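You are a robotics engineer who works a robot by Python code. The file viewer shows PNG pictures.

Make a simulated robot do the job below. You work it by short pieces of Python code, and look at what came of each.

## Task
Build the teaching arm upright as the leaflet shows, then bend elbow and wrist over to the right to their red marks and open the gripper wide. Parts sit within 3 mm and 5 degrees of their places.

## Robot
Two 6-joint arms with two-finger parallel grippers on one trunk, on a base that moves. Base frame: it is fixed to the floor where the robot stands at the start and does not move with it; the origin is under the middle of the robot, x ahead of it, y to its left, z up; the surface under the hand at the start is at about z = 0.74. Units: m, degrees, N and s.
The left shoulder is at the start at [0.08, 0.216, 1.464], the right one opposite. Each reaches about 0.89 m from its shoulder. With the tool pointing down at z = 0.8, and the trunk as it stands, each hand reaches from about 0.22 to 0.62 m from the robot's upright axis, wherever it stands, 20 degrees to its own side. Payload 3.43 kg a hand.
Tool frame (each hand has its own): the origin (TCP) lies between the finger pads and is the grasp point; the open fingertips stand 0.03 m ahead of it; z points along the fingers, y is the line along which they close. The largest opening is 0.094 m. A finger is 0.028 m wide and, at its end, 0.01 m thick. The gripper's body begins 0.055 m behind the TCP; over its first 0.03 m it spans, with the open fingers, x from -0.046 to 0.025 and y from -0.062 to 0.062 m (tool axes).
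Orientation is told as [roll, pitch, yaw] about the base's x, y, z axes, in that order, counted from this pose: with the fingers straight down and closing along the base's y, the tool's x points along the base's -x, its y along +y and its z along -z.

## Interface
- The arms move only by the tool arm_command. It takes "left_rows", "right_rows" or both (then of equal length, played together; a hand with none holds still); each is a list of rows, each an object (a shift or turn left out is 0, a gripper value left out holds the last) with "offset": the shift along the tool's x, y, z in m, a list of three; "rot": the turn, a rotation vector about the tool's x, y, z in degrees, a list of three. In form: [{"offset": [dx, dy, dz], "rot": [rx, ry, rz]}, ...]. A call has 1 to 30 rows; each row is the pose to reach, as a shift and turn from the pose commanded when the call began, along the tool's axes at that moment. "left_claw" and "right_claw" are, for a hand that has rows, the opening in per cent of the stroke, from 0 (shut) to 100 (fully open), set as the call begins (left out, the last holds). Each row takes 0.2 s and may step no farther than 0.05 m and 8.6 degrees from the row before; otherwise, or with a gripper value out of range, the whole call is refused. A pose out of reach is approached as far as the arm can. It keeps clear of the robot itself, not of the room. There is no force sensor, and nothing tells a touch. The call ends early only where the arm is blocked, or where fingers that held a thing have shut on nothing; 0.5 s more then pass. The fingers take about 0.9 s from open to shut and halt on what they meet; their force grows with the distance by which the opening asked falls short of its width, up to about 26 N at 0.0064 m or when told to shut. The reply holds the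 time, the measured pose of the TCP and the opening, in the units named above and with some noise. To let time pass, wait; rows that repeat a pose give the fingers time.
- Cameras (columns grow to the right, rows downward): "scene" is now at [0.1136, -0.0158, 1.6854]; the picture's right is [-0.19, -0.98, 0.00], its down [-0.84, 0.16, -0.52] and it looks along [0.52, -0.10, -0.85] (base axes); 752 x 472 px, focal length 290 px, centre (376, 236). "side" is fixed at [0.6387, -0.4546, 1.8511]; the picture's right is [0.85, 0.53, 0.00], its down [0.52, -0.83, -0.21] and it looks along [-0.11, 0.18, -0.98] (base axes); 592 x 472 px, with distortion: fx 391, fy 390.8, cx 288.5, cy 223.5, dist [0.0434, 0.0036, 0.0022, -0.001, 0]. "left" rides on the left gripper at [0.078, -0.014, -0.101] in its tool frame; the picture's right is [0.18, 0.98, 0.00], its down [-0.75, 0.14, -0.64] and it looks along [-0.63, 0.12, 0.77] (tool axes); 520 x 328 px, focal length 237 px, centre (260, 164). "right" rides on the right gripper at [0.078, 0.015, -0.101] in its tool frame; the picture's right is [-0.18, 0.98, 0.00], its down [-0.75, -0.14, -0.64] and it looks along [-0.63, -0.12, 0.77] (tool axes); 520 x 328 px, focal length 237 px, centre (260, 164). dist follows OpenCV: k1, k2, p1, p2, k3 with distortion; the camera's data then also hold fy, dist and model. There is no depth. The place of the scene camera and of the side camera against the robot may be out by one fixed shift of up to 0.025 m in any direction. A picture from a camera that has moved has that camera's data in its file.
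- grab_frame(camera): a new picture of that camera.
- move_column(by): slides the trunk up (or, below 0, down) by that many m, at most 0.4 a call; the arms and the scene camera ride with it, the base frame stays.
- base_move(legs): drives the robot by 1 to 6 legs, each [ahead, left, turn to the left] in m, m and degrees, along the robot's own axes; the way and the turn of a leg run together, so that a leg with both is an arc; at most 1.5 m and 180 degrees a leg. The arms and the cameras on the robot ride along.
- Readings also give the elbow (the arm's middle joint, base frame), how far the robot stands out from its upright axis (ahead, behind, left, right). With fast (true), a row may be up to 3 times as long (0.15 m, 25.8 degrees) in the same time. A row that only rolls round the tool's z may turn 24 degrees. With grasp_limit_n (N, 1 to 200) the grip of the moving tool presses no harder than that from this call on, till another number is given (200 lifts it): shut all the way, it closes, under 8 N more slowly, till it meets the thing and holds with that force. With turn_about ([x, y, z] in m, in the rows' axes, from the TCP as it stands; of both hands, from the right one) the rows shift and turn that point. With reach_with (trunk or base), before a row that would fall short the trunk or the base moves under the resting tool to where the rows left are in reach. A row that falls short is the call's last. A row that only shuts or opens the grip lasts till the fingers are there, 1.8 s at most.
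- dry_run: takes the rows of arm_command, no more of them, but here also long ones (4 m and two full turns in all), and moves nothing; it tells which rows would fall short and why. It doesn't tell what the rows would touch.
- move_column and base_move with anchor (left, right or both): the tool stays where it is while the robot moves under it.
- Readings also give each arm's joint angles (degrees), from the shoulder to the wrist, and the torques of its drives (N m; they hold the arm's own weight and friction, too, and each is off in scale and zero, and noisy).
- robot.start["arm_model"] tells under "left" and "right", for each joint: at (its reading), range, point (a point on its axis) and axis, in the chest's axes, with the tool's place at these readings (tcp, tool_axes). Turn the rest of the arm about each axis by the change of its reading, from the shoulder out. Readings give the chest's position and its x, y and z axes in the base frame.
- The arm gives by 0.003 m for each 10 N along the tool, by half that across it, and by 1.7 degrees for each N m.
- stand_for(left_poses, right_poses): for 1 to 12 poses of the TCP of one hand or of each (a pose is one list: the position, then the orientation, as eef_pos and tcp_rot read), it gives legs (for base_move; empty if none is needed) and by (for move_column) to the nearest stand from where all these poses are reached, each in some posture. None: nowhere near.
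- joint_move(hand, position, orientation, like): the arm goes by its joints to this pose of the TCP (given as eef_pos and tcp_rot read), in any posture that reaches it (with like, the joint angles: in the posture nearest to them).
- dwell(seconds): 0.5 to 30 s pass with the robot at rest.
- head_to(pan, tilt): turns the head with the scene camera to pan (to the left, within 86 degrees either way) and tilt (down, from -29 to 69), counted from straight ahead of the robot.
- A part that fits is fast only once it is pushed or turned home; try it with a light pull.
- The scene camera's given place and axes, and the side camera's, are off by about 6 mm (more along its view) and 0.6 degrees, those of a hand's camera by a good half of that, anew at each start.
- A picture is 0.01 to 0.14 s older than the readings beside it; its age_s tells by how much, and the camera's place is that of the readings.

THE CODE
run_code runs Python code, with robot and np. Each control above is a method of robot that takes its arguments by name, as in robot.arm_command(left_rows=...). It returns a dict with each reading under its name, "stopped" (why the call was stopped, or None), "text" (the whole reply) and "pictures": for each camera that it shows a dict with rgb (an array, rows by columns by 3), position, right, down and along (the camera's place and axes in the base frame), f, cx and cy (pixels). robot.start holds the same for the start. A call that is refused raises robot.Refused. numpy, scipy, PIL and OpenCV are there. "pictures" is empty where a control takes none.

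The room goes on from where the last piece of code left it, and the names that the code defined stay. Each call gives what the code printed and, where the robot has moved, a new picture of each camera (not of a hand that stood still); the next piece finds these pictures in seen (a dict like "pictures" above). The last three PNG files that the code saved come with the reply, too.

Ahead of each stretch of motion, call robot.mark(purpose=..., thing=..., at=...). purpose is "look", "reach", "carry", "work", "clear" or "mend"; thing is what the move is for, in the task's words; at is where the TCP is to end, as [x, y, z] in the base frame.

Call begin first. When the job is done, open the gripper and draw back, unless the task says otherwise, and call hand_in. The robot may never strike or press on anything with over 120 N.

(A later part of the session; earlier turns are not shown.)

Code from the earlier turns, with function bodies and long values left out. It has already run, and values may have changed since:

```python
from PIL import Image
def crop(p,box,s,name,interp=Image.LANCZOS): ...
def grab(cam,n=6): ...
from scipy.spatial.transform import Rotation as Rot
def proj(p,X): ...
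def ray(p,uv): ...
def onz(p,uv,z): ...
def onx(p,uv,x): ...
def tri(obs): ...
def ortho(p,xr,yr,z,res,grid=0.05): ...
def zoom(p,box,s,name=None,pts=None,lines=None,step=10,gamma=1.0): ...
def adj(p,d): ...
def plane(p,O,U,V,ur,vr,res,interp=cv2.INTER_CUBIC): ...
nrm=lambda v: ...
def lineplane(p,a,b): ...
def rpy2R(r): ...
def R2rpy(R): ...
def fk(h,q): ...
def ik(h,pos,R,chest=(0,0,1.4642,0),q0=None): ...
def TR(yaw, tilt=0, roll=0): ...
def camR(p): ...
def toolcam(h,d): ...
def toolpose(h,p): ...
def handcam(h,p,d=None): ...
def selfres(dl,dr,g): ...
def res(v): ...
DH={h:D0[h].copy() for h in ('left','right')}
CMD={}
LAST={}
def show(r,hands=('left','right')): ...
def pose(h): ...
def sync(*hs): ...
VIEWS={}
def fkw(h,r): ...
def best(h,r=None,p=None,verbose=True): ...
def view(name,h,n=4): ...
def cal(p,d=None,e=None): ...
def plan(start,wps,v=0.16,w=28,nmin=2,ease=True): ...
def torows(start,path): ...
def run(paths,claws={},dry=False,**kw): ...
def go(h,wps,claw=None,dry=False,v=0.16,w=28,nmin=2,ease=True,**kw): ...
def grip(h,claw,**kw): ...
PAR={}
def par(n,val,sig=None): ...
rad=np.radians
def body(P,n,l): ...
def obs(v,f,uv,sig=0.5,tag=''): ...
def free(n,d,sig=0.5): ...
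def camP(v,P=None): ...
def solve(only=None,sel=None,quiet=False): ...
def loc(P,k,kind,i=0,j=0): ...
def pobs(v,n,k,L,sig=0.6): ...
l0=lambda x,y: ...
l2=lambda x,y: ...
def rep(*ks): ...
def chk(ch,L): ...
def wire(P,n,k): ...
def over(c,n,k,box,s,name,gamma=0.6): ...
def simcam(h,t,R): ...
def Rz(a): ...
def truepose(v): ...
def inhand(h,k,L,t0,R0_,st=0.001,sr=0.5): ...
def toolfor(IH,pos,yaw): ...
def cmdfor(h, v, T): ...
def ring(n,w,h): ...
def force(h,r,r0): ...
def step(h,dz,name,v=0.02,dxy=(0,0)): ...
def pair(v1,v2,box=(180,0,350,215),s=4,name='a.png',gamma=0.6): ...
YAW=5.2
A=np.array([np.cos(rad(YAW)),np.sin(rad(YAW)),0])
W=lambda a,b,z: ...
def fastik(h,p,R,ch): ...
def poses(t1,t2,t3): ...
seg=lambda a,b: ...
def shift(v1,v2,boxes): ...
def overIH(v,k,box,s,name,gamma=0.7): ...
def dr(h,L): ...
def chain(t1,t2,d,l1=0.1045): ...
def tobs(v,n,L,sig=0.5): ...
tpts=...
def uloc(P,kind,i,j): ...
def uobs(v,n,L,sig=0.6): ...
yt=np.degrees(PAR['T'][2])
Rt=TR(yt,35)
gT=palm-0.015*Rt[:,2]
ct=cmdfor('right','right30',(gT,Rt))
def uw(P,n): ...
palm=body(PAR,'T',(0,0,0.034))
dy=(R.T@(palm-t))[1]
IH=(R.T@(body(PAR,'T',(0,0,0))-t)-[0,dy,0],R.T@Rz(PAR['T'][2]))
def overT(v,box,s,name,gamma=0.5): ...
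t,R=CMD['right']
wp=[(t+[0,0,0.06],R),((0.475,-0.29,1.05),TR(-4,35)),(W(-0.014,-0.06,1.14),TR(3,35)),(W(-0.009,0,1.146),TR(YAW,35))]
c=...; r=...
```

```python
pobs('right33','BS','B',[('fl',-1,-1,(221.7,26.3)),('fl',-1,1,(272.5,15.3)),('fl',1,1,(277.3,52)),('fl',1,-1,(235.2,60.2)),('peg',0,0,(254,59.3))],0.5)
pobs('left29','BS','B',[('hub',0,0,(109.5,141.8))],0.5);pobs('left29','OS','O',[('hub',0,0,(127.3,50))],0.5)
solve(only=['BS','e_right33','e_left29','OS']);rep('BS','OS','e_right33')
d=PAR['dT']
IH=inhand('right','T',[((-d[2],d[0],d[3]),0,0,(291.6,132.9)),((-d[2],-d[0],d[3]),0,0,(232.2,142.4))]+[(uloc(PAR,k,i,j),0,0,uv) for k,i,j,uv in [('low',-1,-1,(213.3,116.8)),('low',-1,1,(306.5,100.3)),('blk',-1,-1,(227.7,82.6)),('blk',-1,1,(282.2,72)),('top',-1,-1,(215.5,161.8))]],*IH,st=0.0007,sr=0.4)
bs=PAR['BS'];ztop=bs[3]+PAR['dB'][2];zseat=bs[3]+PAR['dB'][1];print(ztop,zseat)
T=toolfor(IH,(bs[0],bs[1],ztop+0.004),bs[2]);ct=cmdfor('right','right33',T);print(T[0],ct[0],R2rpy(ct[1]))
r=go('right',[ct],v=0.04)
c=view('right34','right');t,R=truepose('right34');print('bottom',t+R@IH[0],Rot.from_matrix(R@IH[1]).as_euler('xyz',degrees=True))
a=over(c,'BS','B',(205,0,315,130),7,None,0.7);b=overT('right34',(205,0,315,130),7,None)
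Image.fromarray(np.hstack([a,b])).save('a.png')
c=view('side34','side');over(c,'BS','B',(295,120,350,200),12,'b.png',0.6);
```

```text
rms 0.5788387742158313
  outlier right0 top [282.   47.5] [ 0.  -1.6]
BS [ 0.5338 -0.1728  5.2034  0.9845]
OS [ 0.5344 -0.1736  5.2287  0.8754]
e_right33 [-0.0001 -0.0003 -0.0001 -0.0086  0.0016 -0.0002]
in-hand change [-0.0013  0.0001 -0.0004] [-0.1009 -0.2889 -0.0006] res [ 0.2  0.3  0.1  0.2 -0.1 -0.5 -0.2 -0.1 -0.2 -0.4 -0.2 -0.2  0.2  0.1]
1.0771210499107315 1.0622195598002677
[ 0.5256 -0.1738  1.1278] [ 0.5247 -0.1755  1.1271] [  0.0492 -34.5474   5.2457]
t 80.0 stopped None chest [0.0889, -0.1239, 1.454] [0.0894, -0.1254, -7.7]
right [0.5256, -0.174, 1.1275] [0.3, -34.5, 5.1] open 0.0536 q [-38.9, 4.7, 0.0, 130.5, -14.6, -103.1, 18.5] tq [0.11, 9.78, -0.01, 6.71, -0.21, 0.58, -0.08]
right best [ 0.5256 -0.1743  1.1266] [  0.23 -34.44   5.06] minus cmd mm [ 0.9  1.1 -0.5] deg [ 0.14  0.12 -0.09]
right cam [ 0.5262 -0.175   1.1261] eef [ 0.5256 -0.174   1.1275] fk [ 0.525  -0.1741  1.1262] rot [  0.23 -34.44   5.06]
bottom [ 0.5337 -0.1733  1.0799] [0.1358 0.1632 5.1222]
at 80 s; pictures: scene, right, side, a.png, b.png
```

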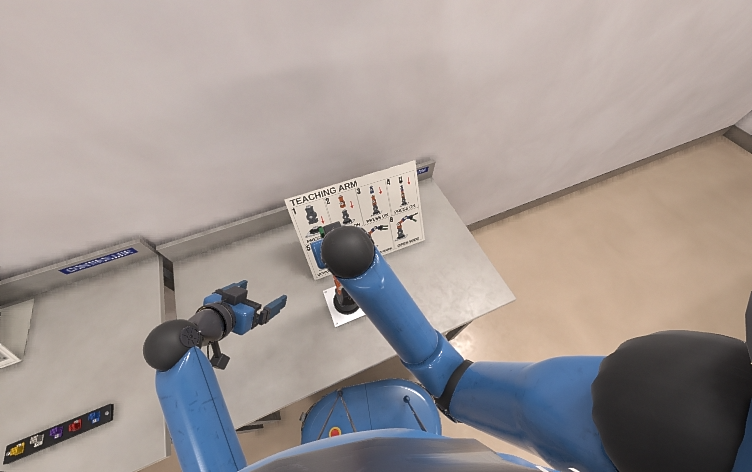

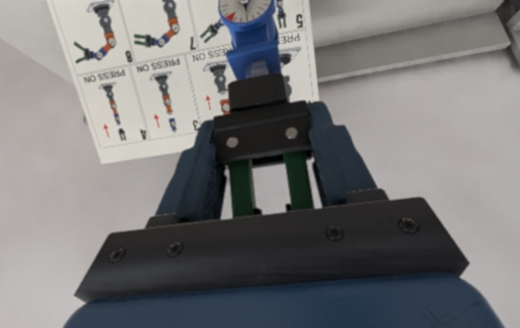

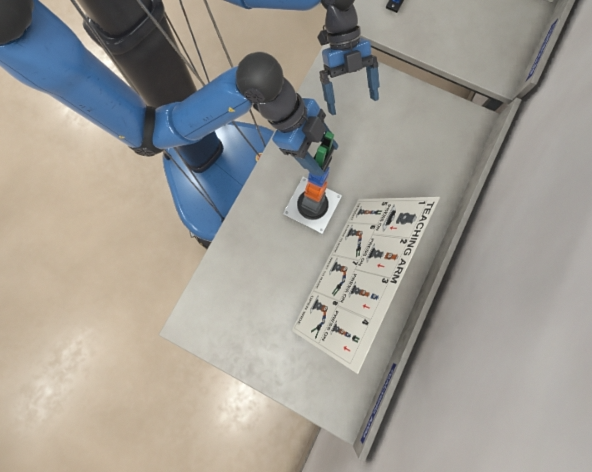

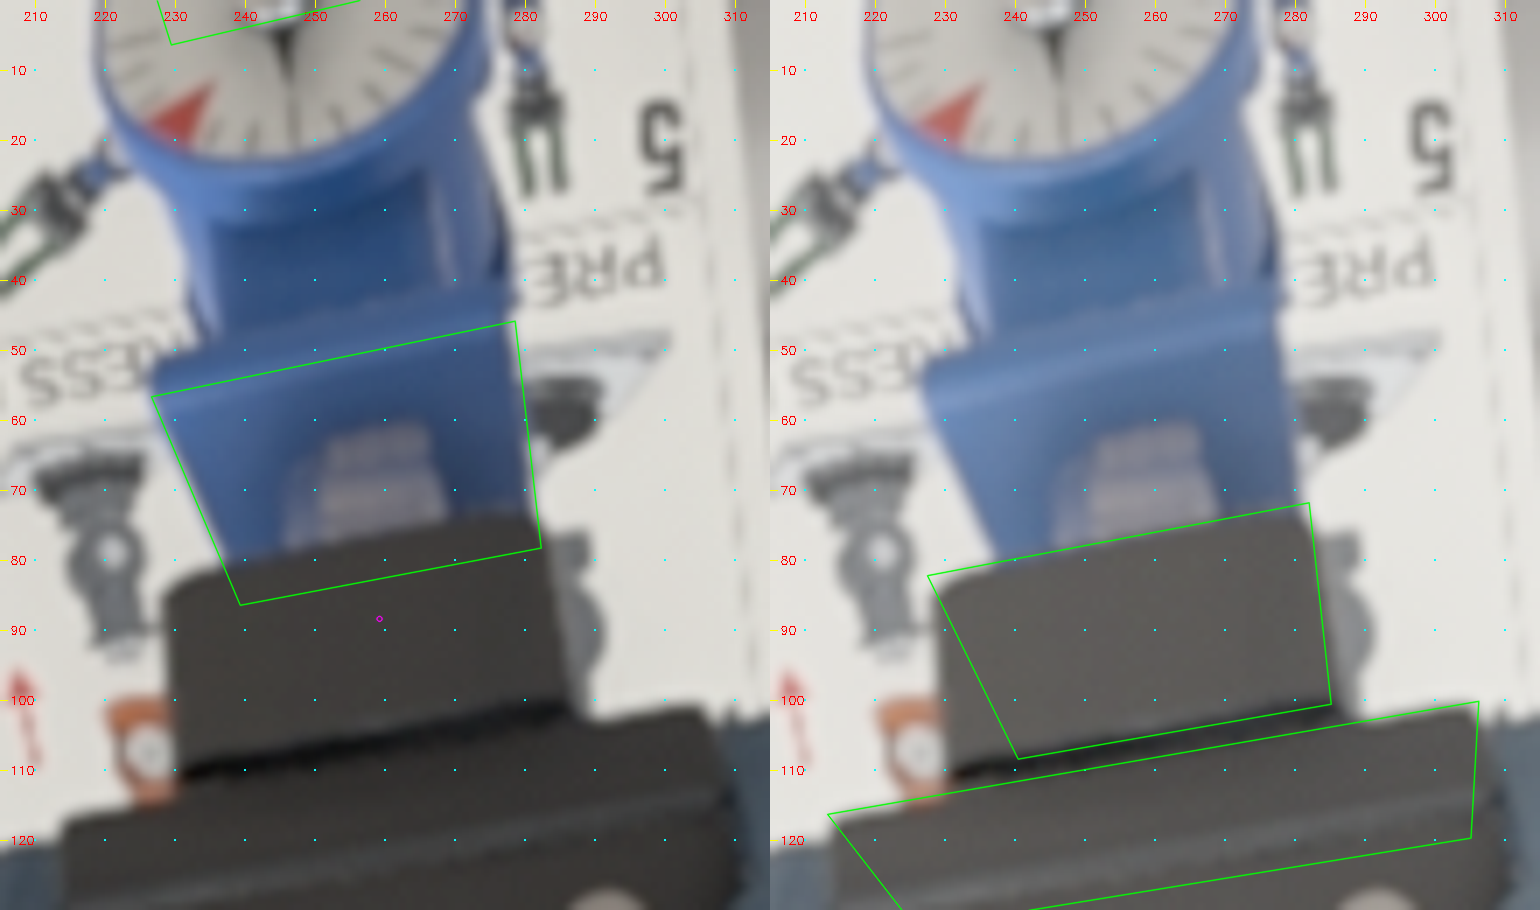

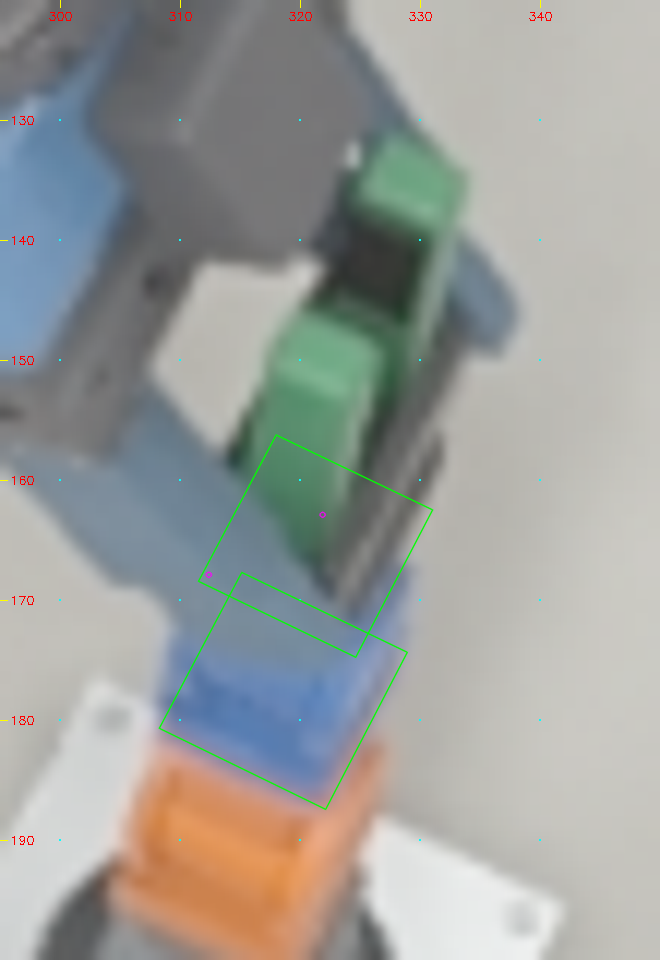

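```python
r0=LAST['r']
robot.mark(purpose='work',thing='gripper of the teaching arm: press it onto the blue part',at=[0.5256,-0.1738,1.11])
H=CMD['right'][0]+[0.0003,0.0004,0]
r=go('right',[(H+[0,0,-0.001],None),(H+[0,0,-0.0245],None)],v=0.02);force('right',r,r0)
c=view('right35','right');t,R=truepose('right35');print('bottom',t+R@IH[0],Rot.from_matrix(R@IH[1]).as_euler('xyz',degrees=True))
print('palm shift',shift('right34','right35',[(220,120,305,165)]))
pair('right34','right35',(205,0,315,170),6,gamma=0.6)
```

```text
t 82.0 stopped None chest [0.0869, -0.1231, 1.4548] [0.0894, -0.1254, -7.7]
right [0.5241, -0.1744, 1.1098] [0.2, -35.0, 5.0] open 0.0536 q [-39.1, 2.6, 0.0, 129.1, -14.7, -99.1, 19.6] tq [-0.53, 2.13, 0.03, 0.42, 0.67, -1.25, 0.0]
right best [ 0.5239 -0.174   1.1102] [  0.26 -35.14   4.96] minus cmd mm [-1.   1.1  7.6] deg [ 0.22 -0.57 -0.16]
force by hand ~ [ -0.5   1.2 -17.2]
right cam [ 0.5242 -0.175   1.1097] eef [ 0.5241 -0.1744  1.1098] fk [ 0.5235 -0.1727  1.1111] rot [  0.26 -35.14   4.96]
bottom [ 0.5327 -0.173   1.0636] [ 0.1583 -0.5311  5.0436]
palm shift [(-0.05, 0.03, 1.0)]
at 82 s; pictures: scene, right, side, a.png
```

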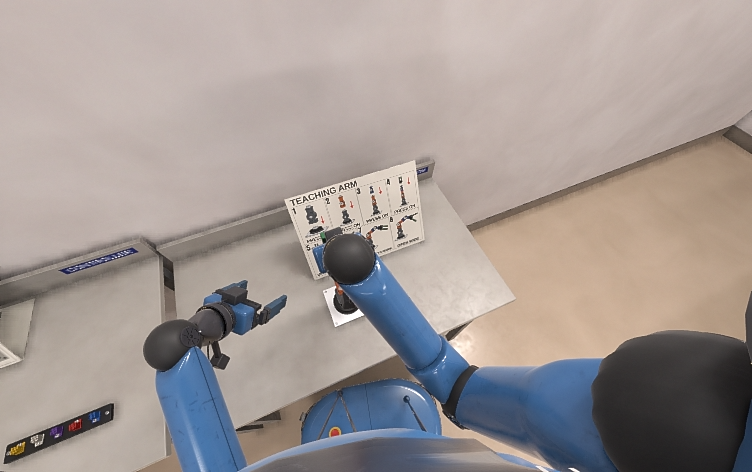

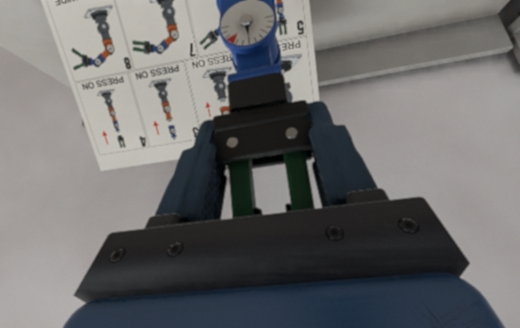

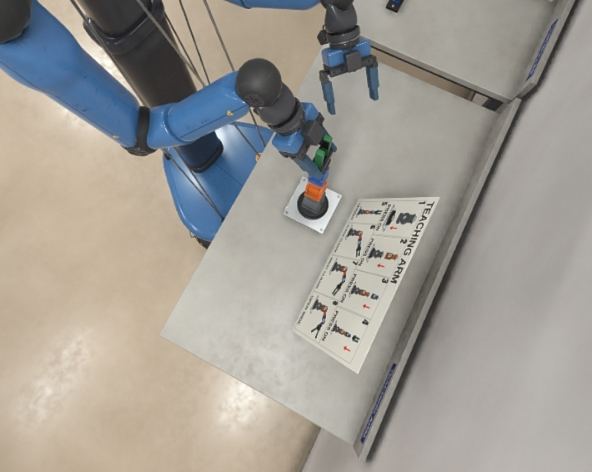

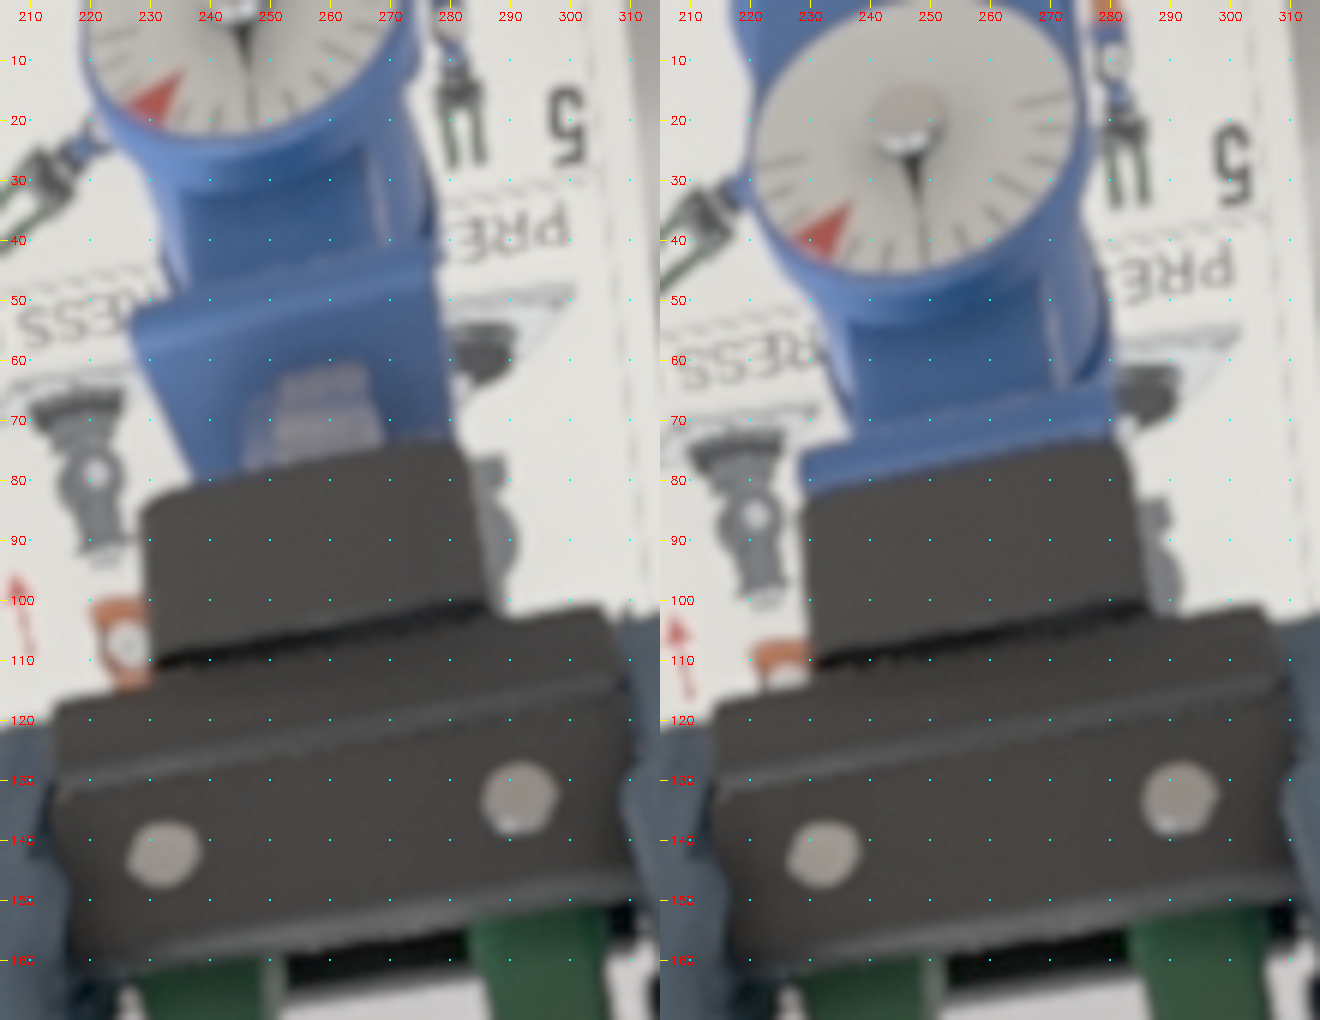

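```python
robot.mark(purpose='work',thing='gripper of the teaching arm: light pull to check the fit',at=[0.5256,-0.1738,1.113])
c=step('right',0.012,'right36',v=0.03)
print('shift palm, seam, dial',shift('right35','right36',[(220,120,305,165),(224,62,286,92),(224,5,272,44)]))
pair('right35','right36',(205,0,315,120),6,gamma=0.6)
```

```text
t 82.9 stopped None chest [0.0907, -0.1248, 1.4551] [0.0894, -0.1254, -7.7]
right [0.5252, -0.1729, 1.1094] [0.2, -34.6, 5.1] open 0.0536 q [-39.1, 2.8, 0.0, 129.3, -14.6, -99.9, 19.4] tq [1.01, 15.03, 0.02, 11.19, -0.64, 1.76, -0.16]
right best [ 0.5256 -0.1744  1.1104] [  0.19 -34.65   5.12] minus cmd mm [ 0.6  0.7 -4.2] deg [ 0.13 -0.09 -0.05]
force by hand ~ [ 0.  -1.1 12.1]
right cam [ 0.5262 -0.1757  1.1102] eef [ 0.5252 -0.1729  1.1094] fk [ 0.5253 -0.1746  1.1116] rot [  0.19 -34.65   5.12]
bottom [ 0.5339 -0.1734  1.0637] [ 0.1067 -0.044   5.1604]
shift palm, seam, dial [(0.02, -0.03, 1.0), (0.09, 0.42, 0.99), (0.1, 0.04, 1.0)]
at 83 s; pictures: scene, side, a.png
```

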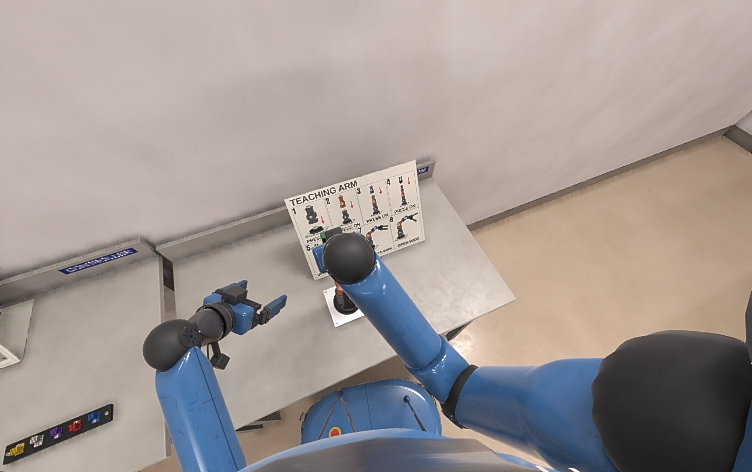

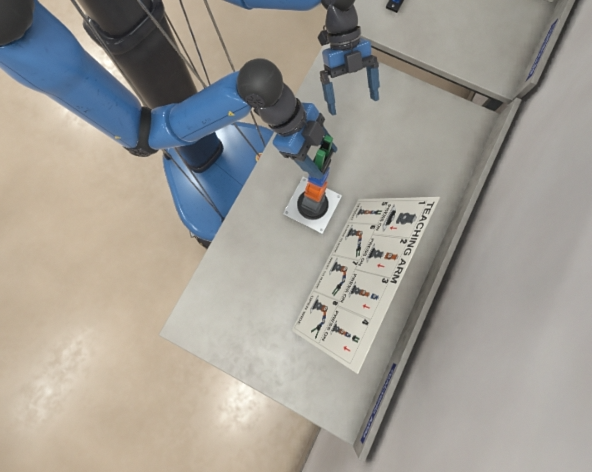

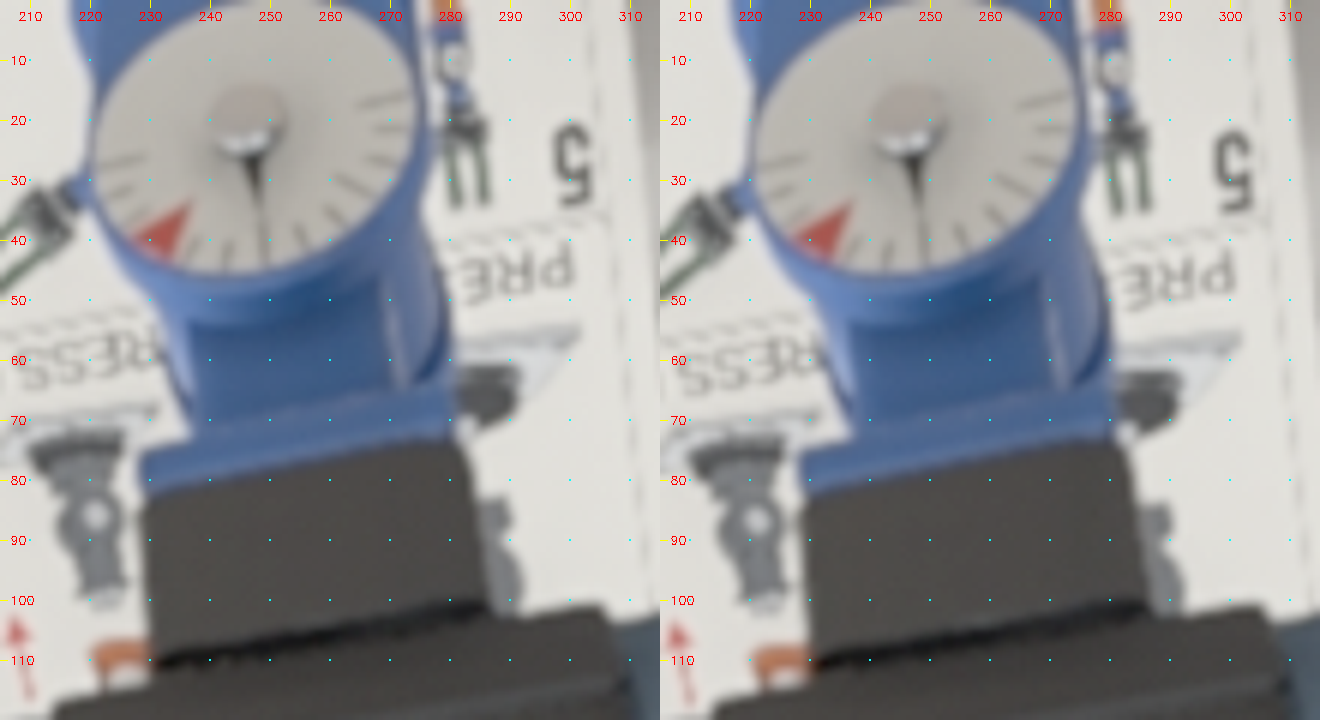

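```python
E=body(PAR,'OS',(0,0,PAR['dO'][5]));Wr=body(PAR,'BS',(0,0,PAR['dB'][5]));print(E,Wr,np.linalg.norm(Wr-E))
palmW=np.array([0.5339,-0.1734,1.0637+0.032])
def RA(a): return Rot.from_rotvec(A*rad(a)).as_matrix()
def bent(T0,t1,t2):
    p,R_=T0;p=Wr+RA(t2)@(p-Wr);p=E+RA(t1)@(p-E);return p,RA(t1+t2)@R_
def test():
    ch=(0.0893,-0.124,1.454,-7.7)
    for tl in (35,60,70,80,90):
        R_=TR(YAW,tl);T0=(palmW-0.012*R_[:,2],R_);q=LAST['r']['right_joint angles'];print('tilt',tl)
        L=[T0]
        for t1,t2 in [(0,0),(15,0),(30,0),(38,0),(45,0),(52,0),(60,0),(60,15),(60,30),(60,45)]:
            p,R2=bent(T0,t1,t2);L.append((p,R2));q,e,pp=ik('right',p,R2,ch,q);print('  ',t1,t2,q,e)
        dr('right',L)
test()
```

```text
[ 0.5344 -0.1736  0.9193] [ 0.5338 -0.1728  1.0247] 0.10547828837711545
tilt 35
   0 0 [-38.9   2.4   0.  128.5 -14.7 -98.4  19.6] 0.0
   15 0 [-22.3  -3.    0.  132.    6.7 -91.8  16.6] 0.0
   30 0 [ -5.2  -6.2   0.  128.   29.  -86.5   9.5] 0.0
   38 0 [  2.7  -6.7   0.  123.2  40.  -85.2   4.9] 0.0
   45 0 [  8.6  -6.5   0.  117.6  48.8 -84.8   0.8] 0.0
   52 0 [ 13.4  -5.7   0.  110.9  56.7 -85.   -3.3] 0.0
   60 0 [ 17.7  -4.1   0.  101.9  64.9 -85.7  -7.8] 0.0
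   60 15 [ 21.3  -1.3   0.   88.2  77.9 -87.6 -11.5] 0.0
   60 30 [ 22.4   2.5   0.   71.8  89.9 -90.3 -15.7] 0.0
   60 45 [ 21.3   8.2   0.   51.2 101.5 -94.7 -21.5] 0.0
every row is in reach
tilt 60
   0 0 [-45.  -11.9   0.  129.1 -30.5 -64.9  31.4] 0.0
   15 0 [-29.2 -17.6   0.  131.9  -8.5 -53.7  26.1] 0.0
   30 0 [-11.9 -20.5   0.  128.8  21.3 -47.   11.2] 0.0
   38 0 [ -3.4 -20.6   0.  124.8  37.6 -47.    1.9] 0.0
   45 0 [  3.  -20.    0.  120.2  50.4 -48.6  -5. ] 0.0
   52 0 [  8.4 -18.9   0.  114.8  61.3 -51.  -10.5] 0.0
   60 0 [ 13.2 -17.2   0.  107.5  71.8 -54.2 -15.4] 0.0
   60 15 [ 16.8 -14.7   0.   97.7  85.6 -58.4 -16.8] 0.0
   60 30 [ 18.  -12.    0.   86.6  98.4 -62.  -17.4] 0.0
   60 45 [ 16.8  -9.    0.   74.6 111.2 -65.5 -18. ] 0.0
every row is in reach
tilt 70
   0 0 [-47.  -15.9   0.  126.  -41.8 -52.2  41.8] 0.0
   15 0 [-32.7 -21.2   0.  128.4 -21.8 -39.1  38. ] 0.0
   30 0 [-16.6 -23.9   0.  125.7  12.9 -29.7  18.4] 0.0
   38 0 [ -8.5 -24.1   0.  122.3  35.4 -29.2   3.2] 0.0
   45 0 [ -2.2 -23.6   0.  118.3  52.7 -31.2  -8. ] 0.0
   52 0 [  3.2 -22.6   0.  113.5  66.6 -34.5 -16.1] 0.0
   60 0 [  8.1 -21.    0.  107.2  78.9 -38.7 -22.1] 0.0
   60 15 [ 11.5 -18.8   0.   99.2  92.7 -43.7 -22.7] 0.0
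   60 30 [ 12.6 -16.5   0.   90.3 105.3 -47.7 -22.1] 0.0
   60 45 [ 11.5 -14.1   0.   80.9 117.9 -51.2 -21.2] 0.0
every row is in reach
tilt 80
   0 0 [-48.3 -18.3   0.  121.2 -58.5 -41.9  57.6] 0.0
   15 0 [-36.  -22.9   0.  123.2 -46.2 -28.5  61.4] 0.0
   30 0 [-22.  -25.4   0.  120.9 -16.1 -14.8  46.6] 0.0
   38 0 [-14.8 -25.7   0.  118.1  22.3 -11.2  15.9] 0.0
   45 0 [ -9.1 -25.3   0.  114.8  58.8 -12.7 -14.1] 0.0
   52 0 [ -4.1 -24.6   0.  110.8  81.3 -16.9 -30.3] 0.0
   60 0 [  0.7 -23.2   0.  105.4  96.  -22.3 -38.1] 0.0
   60 15 [  3.6 -21.6   0.   99.4 108.3 -27.7 -36.5] 0.0
   60 30 [  4.6 -19.9   0.   92.8 119.4 -32.  -33.6] 0.0
   60 45 [  3.5 -18.    0.   85.9 130.8 -35.5 -30.7] 0.0
every row is in reach
tilt 90
   0 0 [-48.7 -19.    0.  115.  -81.8 -36.3  79.9] 0.0
   15 0 [-38.7 -22.8   0.  116.6 -82.2 -26.1  96.4] 0.0
   30 0 [-27.6 -24.9   0.  114.8 -90.5 -14.7 120.5] 0.0
   38 0 [ -21.7  -25.3    0.   112.5 -107.1   -9.2  145.4] 0.0
   45 0 [ -17.8  -25.2    0.   110.4 -126.8   -6.9  172. ] 2.8
   52 0 [ -15.8  -24.9    0.   109.1 -119.9   -5.8  172. ] 11.5
   60 0 [ -12.9  -24.4    0.   107.4 -112.    -3.1  172. ] 20.6
   60 15 [ -6.5 -22.7   0.   98.2 -24.2  15.7  98.4] 0.0
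   60 30 [ -5.8 -21.5   0.   93.9 -22.3  18.9 111.2] 0.0
   60 45 [ -6.6 -20.3   0.   89.4 -17.3  21.7 121.1] 0.0
right hand would fall short: row 7, 8, 9, 10, 11 (row 7: joint 6 at its end (1 is at the shoulder); short by 0.023 m and 7.0 degrees; another posture of the arm reaches the last pose; with reach_with the robot looks for a place from which the rows are in reach)
at 83 s; pictures: scene, side
```

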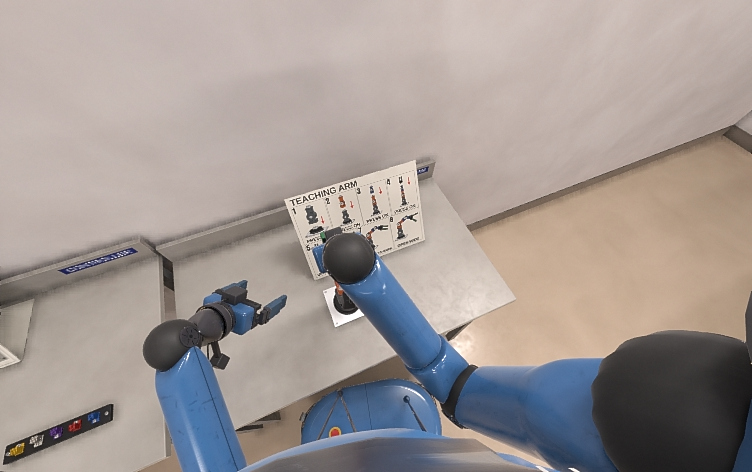

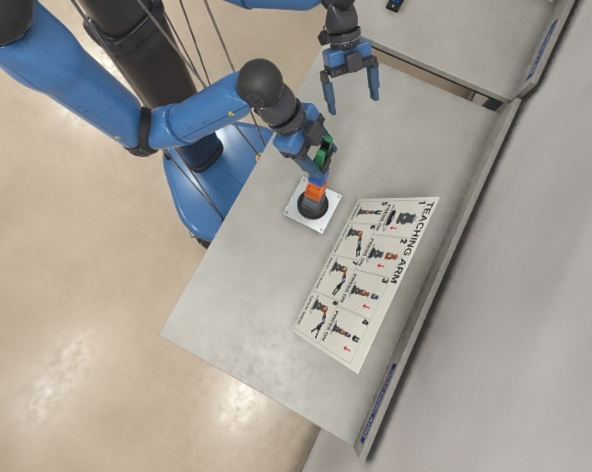

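```python
t,R=CMD['right'];t=t+[0,0,-0.004]
robot.mark(purpose='clear',thing='gripper of the teaching arm',at=[float(x) for x in t])
r=run({'right':[(t,R)]},{'right':82})
if r['right_opening']>0.07:
    c=view('right37','right')
    R60=TR(YAW,60);T0=(palmW-0.014*R60[:,2]+0.005*R60[:,0],R60)
    robot.mark(purpose='reach',thing='teaching arm, from the front, to bend it',at=[float(x) for x in T0[0]])
    ct=cmdfor('right','right37',T0)
    r=go('right',[ct],v=0.08)
    c=view('right38','right');cl=view('left38','left');view('side38','side');view('scene38','scene')
    par('TS',[0.5339,-0.1732,rad(5.2),1.0637],[0.001,0.001,rad(0.3),0.001])
    zoom(c,(170,0,360,215),5,'a.png',gamma=0.6,pts=proj(c,np.vstack([tpts(PAR,'TS'),wire(PAR,'BS','B')[1][:1]])),lines=proj(c,uw(PAR,'TS')));
```

```text
t 84.0 stopped None chest [0.0894, -0.1246, 1.4549] [0.0895, -0.1254, -7.7]
right [0.5257, -0.1728, 1.1117] [0.3, -34.6, 5.1] open 0.0777 q [-39.1, 2.9, 0.0, 129.3, -14.5, -100.0, 19.4] tq [0.43, 8.84, 0.01, 6.33, -0.17, 0.44, -0.09]
right best [ 0.525  -0.174   1.1113] [  0.28 -34.62   5.08] minus cmd mm [-0.   1.1  0.7] deg [ 0.2  -0.05 -0.03]
right cam [ 0.5247 -0.1753  1.1098] eef [ 0.5257 -0.1728  1.1117] fk [ 0.5244 -0.1739  1.1123] rot [  0.28 -34.62   5.08]
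t 85.8 stopped None chest [0.0893, -0.1245, 1.4549] [0.0894, -0.1254, -7.7]
right [0.5186, -0.1745, 1.0984] [-0.6, -60.0, 5.9] open 0.0777 q [-45.6, -12.6, 0.0, 129.1, -31.0, -64.4, 31.9] tq [0.07, 5.27, -0.04, 7.54, -0.55, 0.83, -0.05]
right best [ 0.5194 -0.1742  1.0985] [ -0.42 -60.06   5.84] minus cmd mm [0.  1.6 0.8] deg [-0.01 -0.13  0.33]
right cam [ 0.5201 -0.1739  1.0973] eef [ 0.5186 -0.1745  1.0984] fk [ 0.5195 -0.1743  1.0997] rot [ -0.42 -60.06   5.84]
left cam [0.5005 0.0202 1.038 ] eef [0.5005 0.0216 1.039 ] fk [0.501  0.0212 1.0402] rot [  0.03 -42.25 -38.06]
at 86 s; pictures: scene, right, side, a.png
```

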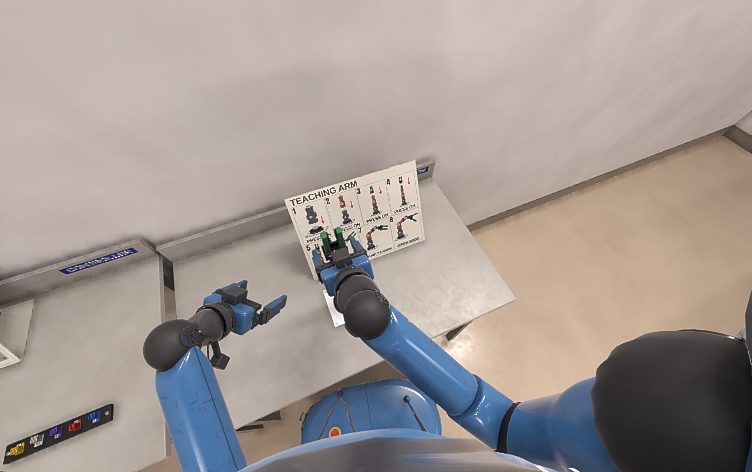

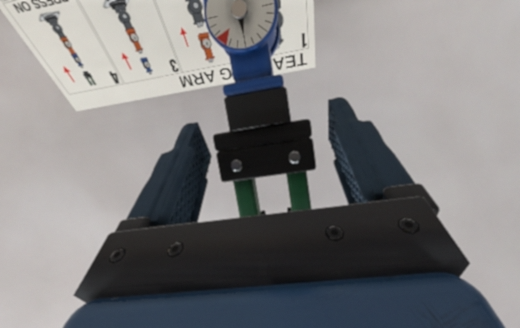

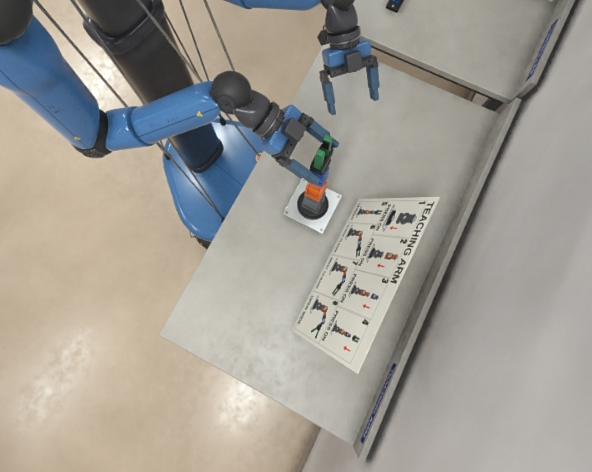

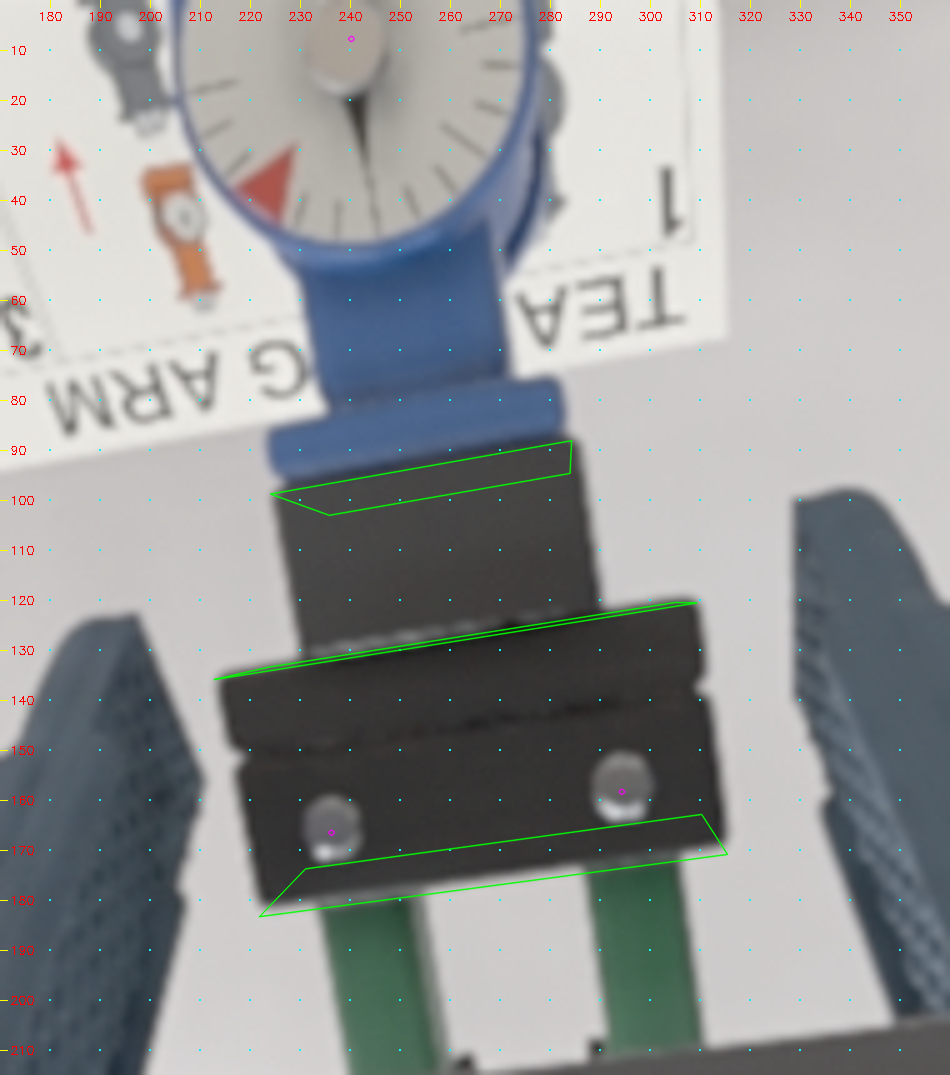

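```python
tobs('right38','TS',[('pin',1,(294.5,156.6)),('pin',-1,(236.2,165))])
pobs('right38','BS','B',[('hub',0,0,(239.4,7.5))],0.7)
solve(only=['TS','BS','e_right38','e_right33']);rep('TS','BS','e_right38')
E=body(PAR,'OS',(0,0,PAR['dO'][5]));Wr=body(PAR,'BS',(0,0,PAR['dB'][5]))
t,R=truepose('right38');pm=body(PAR,'TS',(0,0,0.032));dy=(R.T@(pm-t))[1];print(R.T@(pm-t))
T0=(t+R[:,1]*dy,R60);ct=cmdfor('right','right38',T0);OFF=ct[0]-T0[0];OFFR=ct[1]@T0[1].T;print(OFF)
r=run({'right':[ct]*3},{'right':0},grasp_limit_n=16)
r0=r;view('right39','right')
def arc(a0,a1,w=22):
    a0=np.array(a0,float);a1=np.array(a1,float);n=int(np.ceil(np.abs(a1-a0).max()/w/0.2))+1;wg=np.ones(n)
    if n>=4: wg[[0,-1]]=0.5
    out=[]
    for s_ in np.cumsum(wg)/wg.sum():
        p,R_=bent(T0,*(a0+(a1-a0)*s_));out.append((p+OFF,OFFR@R_))
    return out
if 0.05<r['right_opening']<0.058:
    robot.mark(purpose='work',thing='elbow: bend it to the right to its red mark',at=[float(x) for x in bent(T0,60,0)[0]])
    r=run({'right':arc((0,0),(20,0))})
    view('right40','right');view('left40','left')
    pair('right39','right40',(180,0,340,215),4,'a.png');pair('left38','left40',(60,0,200,170),5,'b.png',0.8)
```

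```text
rms 0.5744068944094549
  outlier right0 top [282.   47.5] [ 0.  -1.6]
TS [ 0.5339 -0.173   5.1888  1.063 ]
BS [ 0.5339 -0.173   5.2166  0.9844]
e_right38 [ 0.      0.0001  0.0002  0.0042 -0.      0.    ]
[-0.0041 -0.0002  0.0144]
[-0.0001 -0.0017 -0.0009]
t 86.8 stopped None chest [0.0893, -0.1245, 1.4549] [0.0894, -0.1254, -7.7]
right [0.5188, -0.1742, 1.0985] [-0.2, -59.7, 5.1] open 0.0593 q [-45.7, -12.3, 0.0, 129.0, -31.2, -65.2, 32.3] tq [-0.15, 5.88, 0.01, 8.06, -0.55, 0.75, -0.09]
right best [ 0.5197 -0.1749  1.0987] [ -0.17 -59.68   5.1 ] minus cmd mm [0.3 1.1 1. ] deg [-0.12  0.18  0.09]
right cam [ 0.5205 -0.1759  1.0983] eef [ 0.5188 -0.1742  1.0985] fk [ 0.5198 -0.1747  1.0993] rot [ -0.17 -59.68   5.1 ]
at 87 s; pictures: scene, right, side
```

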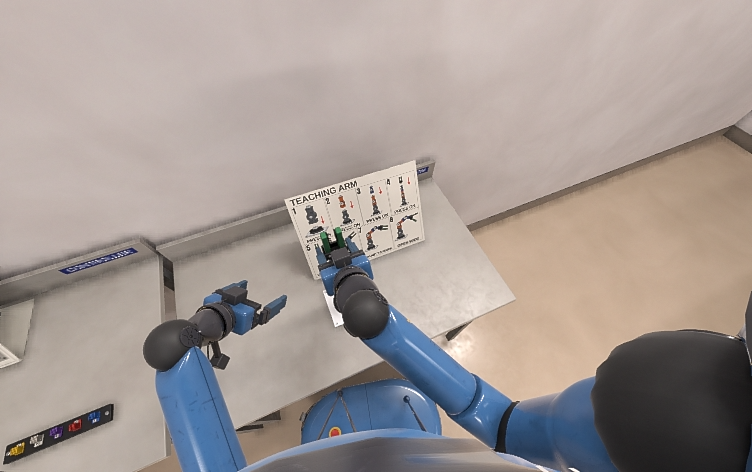

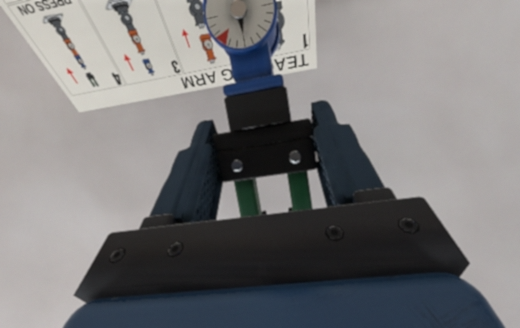

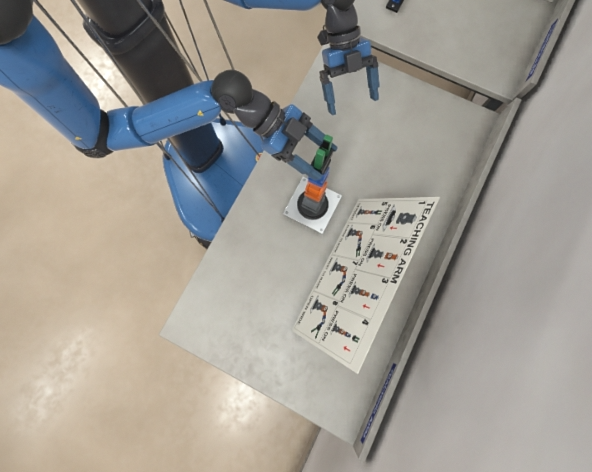

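```python
VIEWS['tmp']=grab('right',4);tc=toolcam('right',DH['right'])
Image.fromarray(np.vstack([zoom(VIEWS[v],(185,90,345,170),6,gamma=0.5) for v in ('right36','right39','tmp')])).save('a.png')
```

```text
at 87 s; pictures: a.png
```

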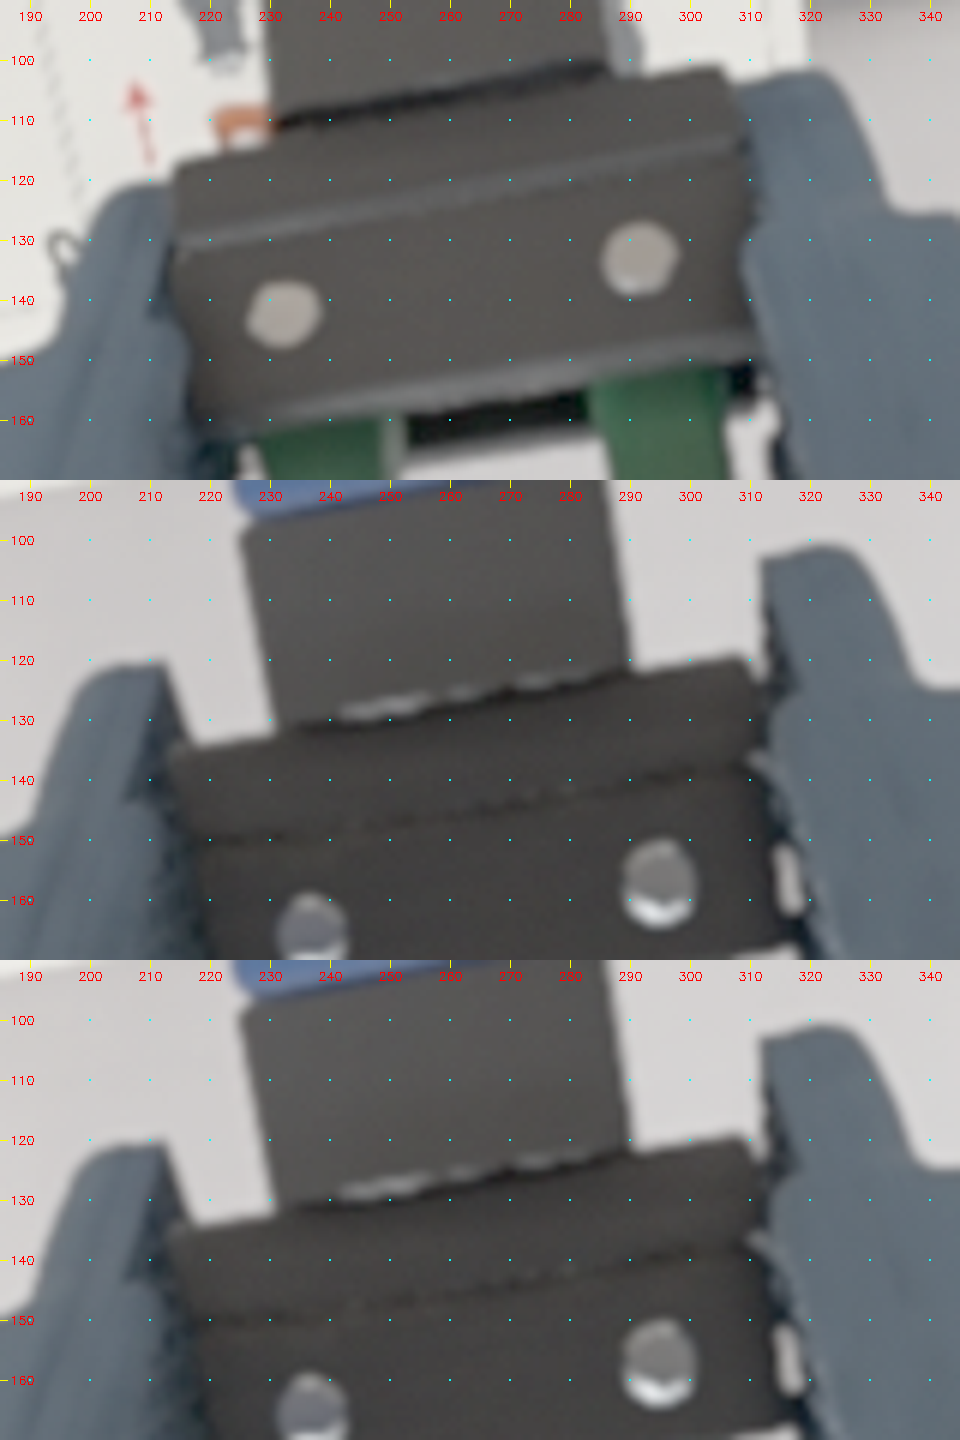

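```python
r=robot.dwell(seconds=0.5);show(r,['right']);view('right39','right');r0=r
```

```text
t 87.4 stopped None chest [0.0891, -0.1244, 1.4549] [0.0894, -0.1254, -7.7]
right [0.5188, -0.1742, 1.0986] [-0.3, -59.7, 5.2] open 0.0575 q [-45.8, -12.3, 0.0, 129.0, -31.2, -65.2, 32.2] tq [0.19, 4.95, 0.03, 7.51, -0.37, 0.57, -0.06]
right cam [ 0.5205 -0.1758  1.0983] eef [ 0.5188 -0.1742  1.0986] fk [ 0.5193 -0.1739  1.0993] rot [ -0.3  -59.68   5.29]
at 87 s; pictures: scene, side
```

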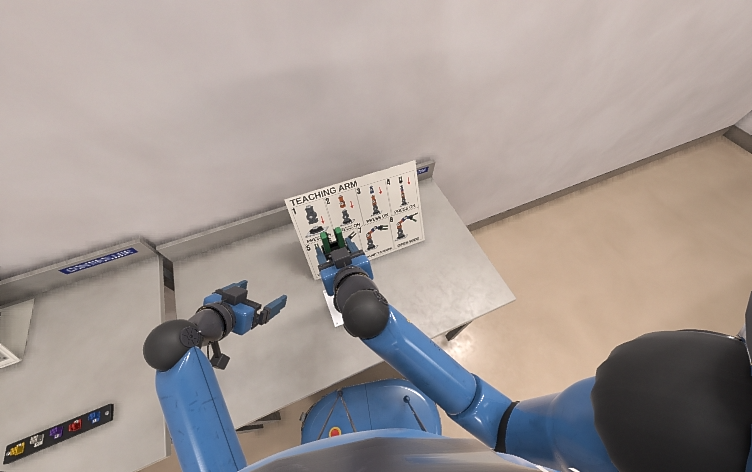

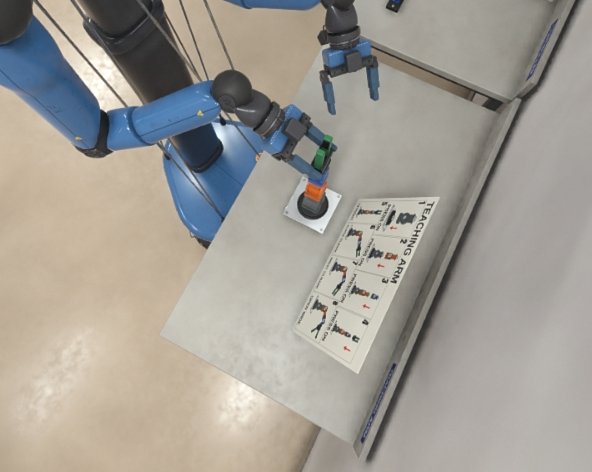

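```python
robot.mark(purpose='work',thing='elbow: bend it to the right to its red mark',at=[float(x) for x in bent(T0,60,0)[0]])
r=run({'right':arc((0,0),(20,0))})
view('right40','right');view('left40','left')
pair('right39','right40',(180,0,340,215),4,'a.png');pair('left38','left40',(60,0,200,170),5,'b.png',0.8)
```

```text
t 88.9 stopped None chest [0.0891, -0.1236, 1.4544] [0.0894, -0.1254, -7.7]
right [0.5245, -0.2339, 1.0885] [37.0, -54.2, -26.5] open 0.0575 q [-24.1, -19.6, 0.0, 131.4, 0.2, -49.7, 23.4] tq [1.81, 3.74, -0.01, 6.88, -0.72, 0.51, -0.15]
right best [ 0.5252 -0.2345  1.0887] [ 37.1  -54.15 -26.58] minus cmd mm [0.3 2.7 1.5] deg [ 0.68 -0.12  0.05]
right cam [ 0.5255 -0.2349  1.0886] eef [ 0.5245 -0.2339  1.0885] fk [ 0.5257 -0.2346  1.0888] rot [ 37.1  -54.15 -26.58]
left cam [0.5002 0.0226 1.0384] eef [0.5001 0.0212 1.04  ] fk [0.5002 0.0218 1.0394] rot [ -0.07 -42.23 -37.99]
at 89 s; pictures: scene, right, side, a.png, b.png
```

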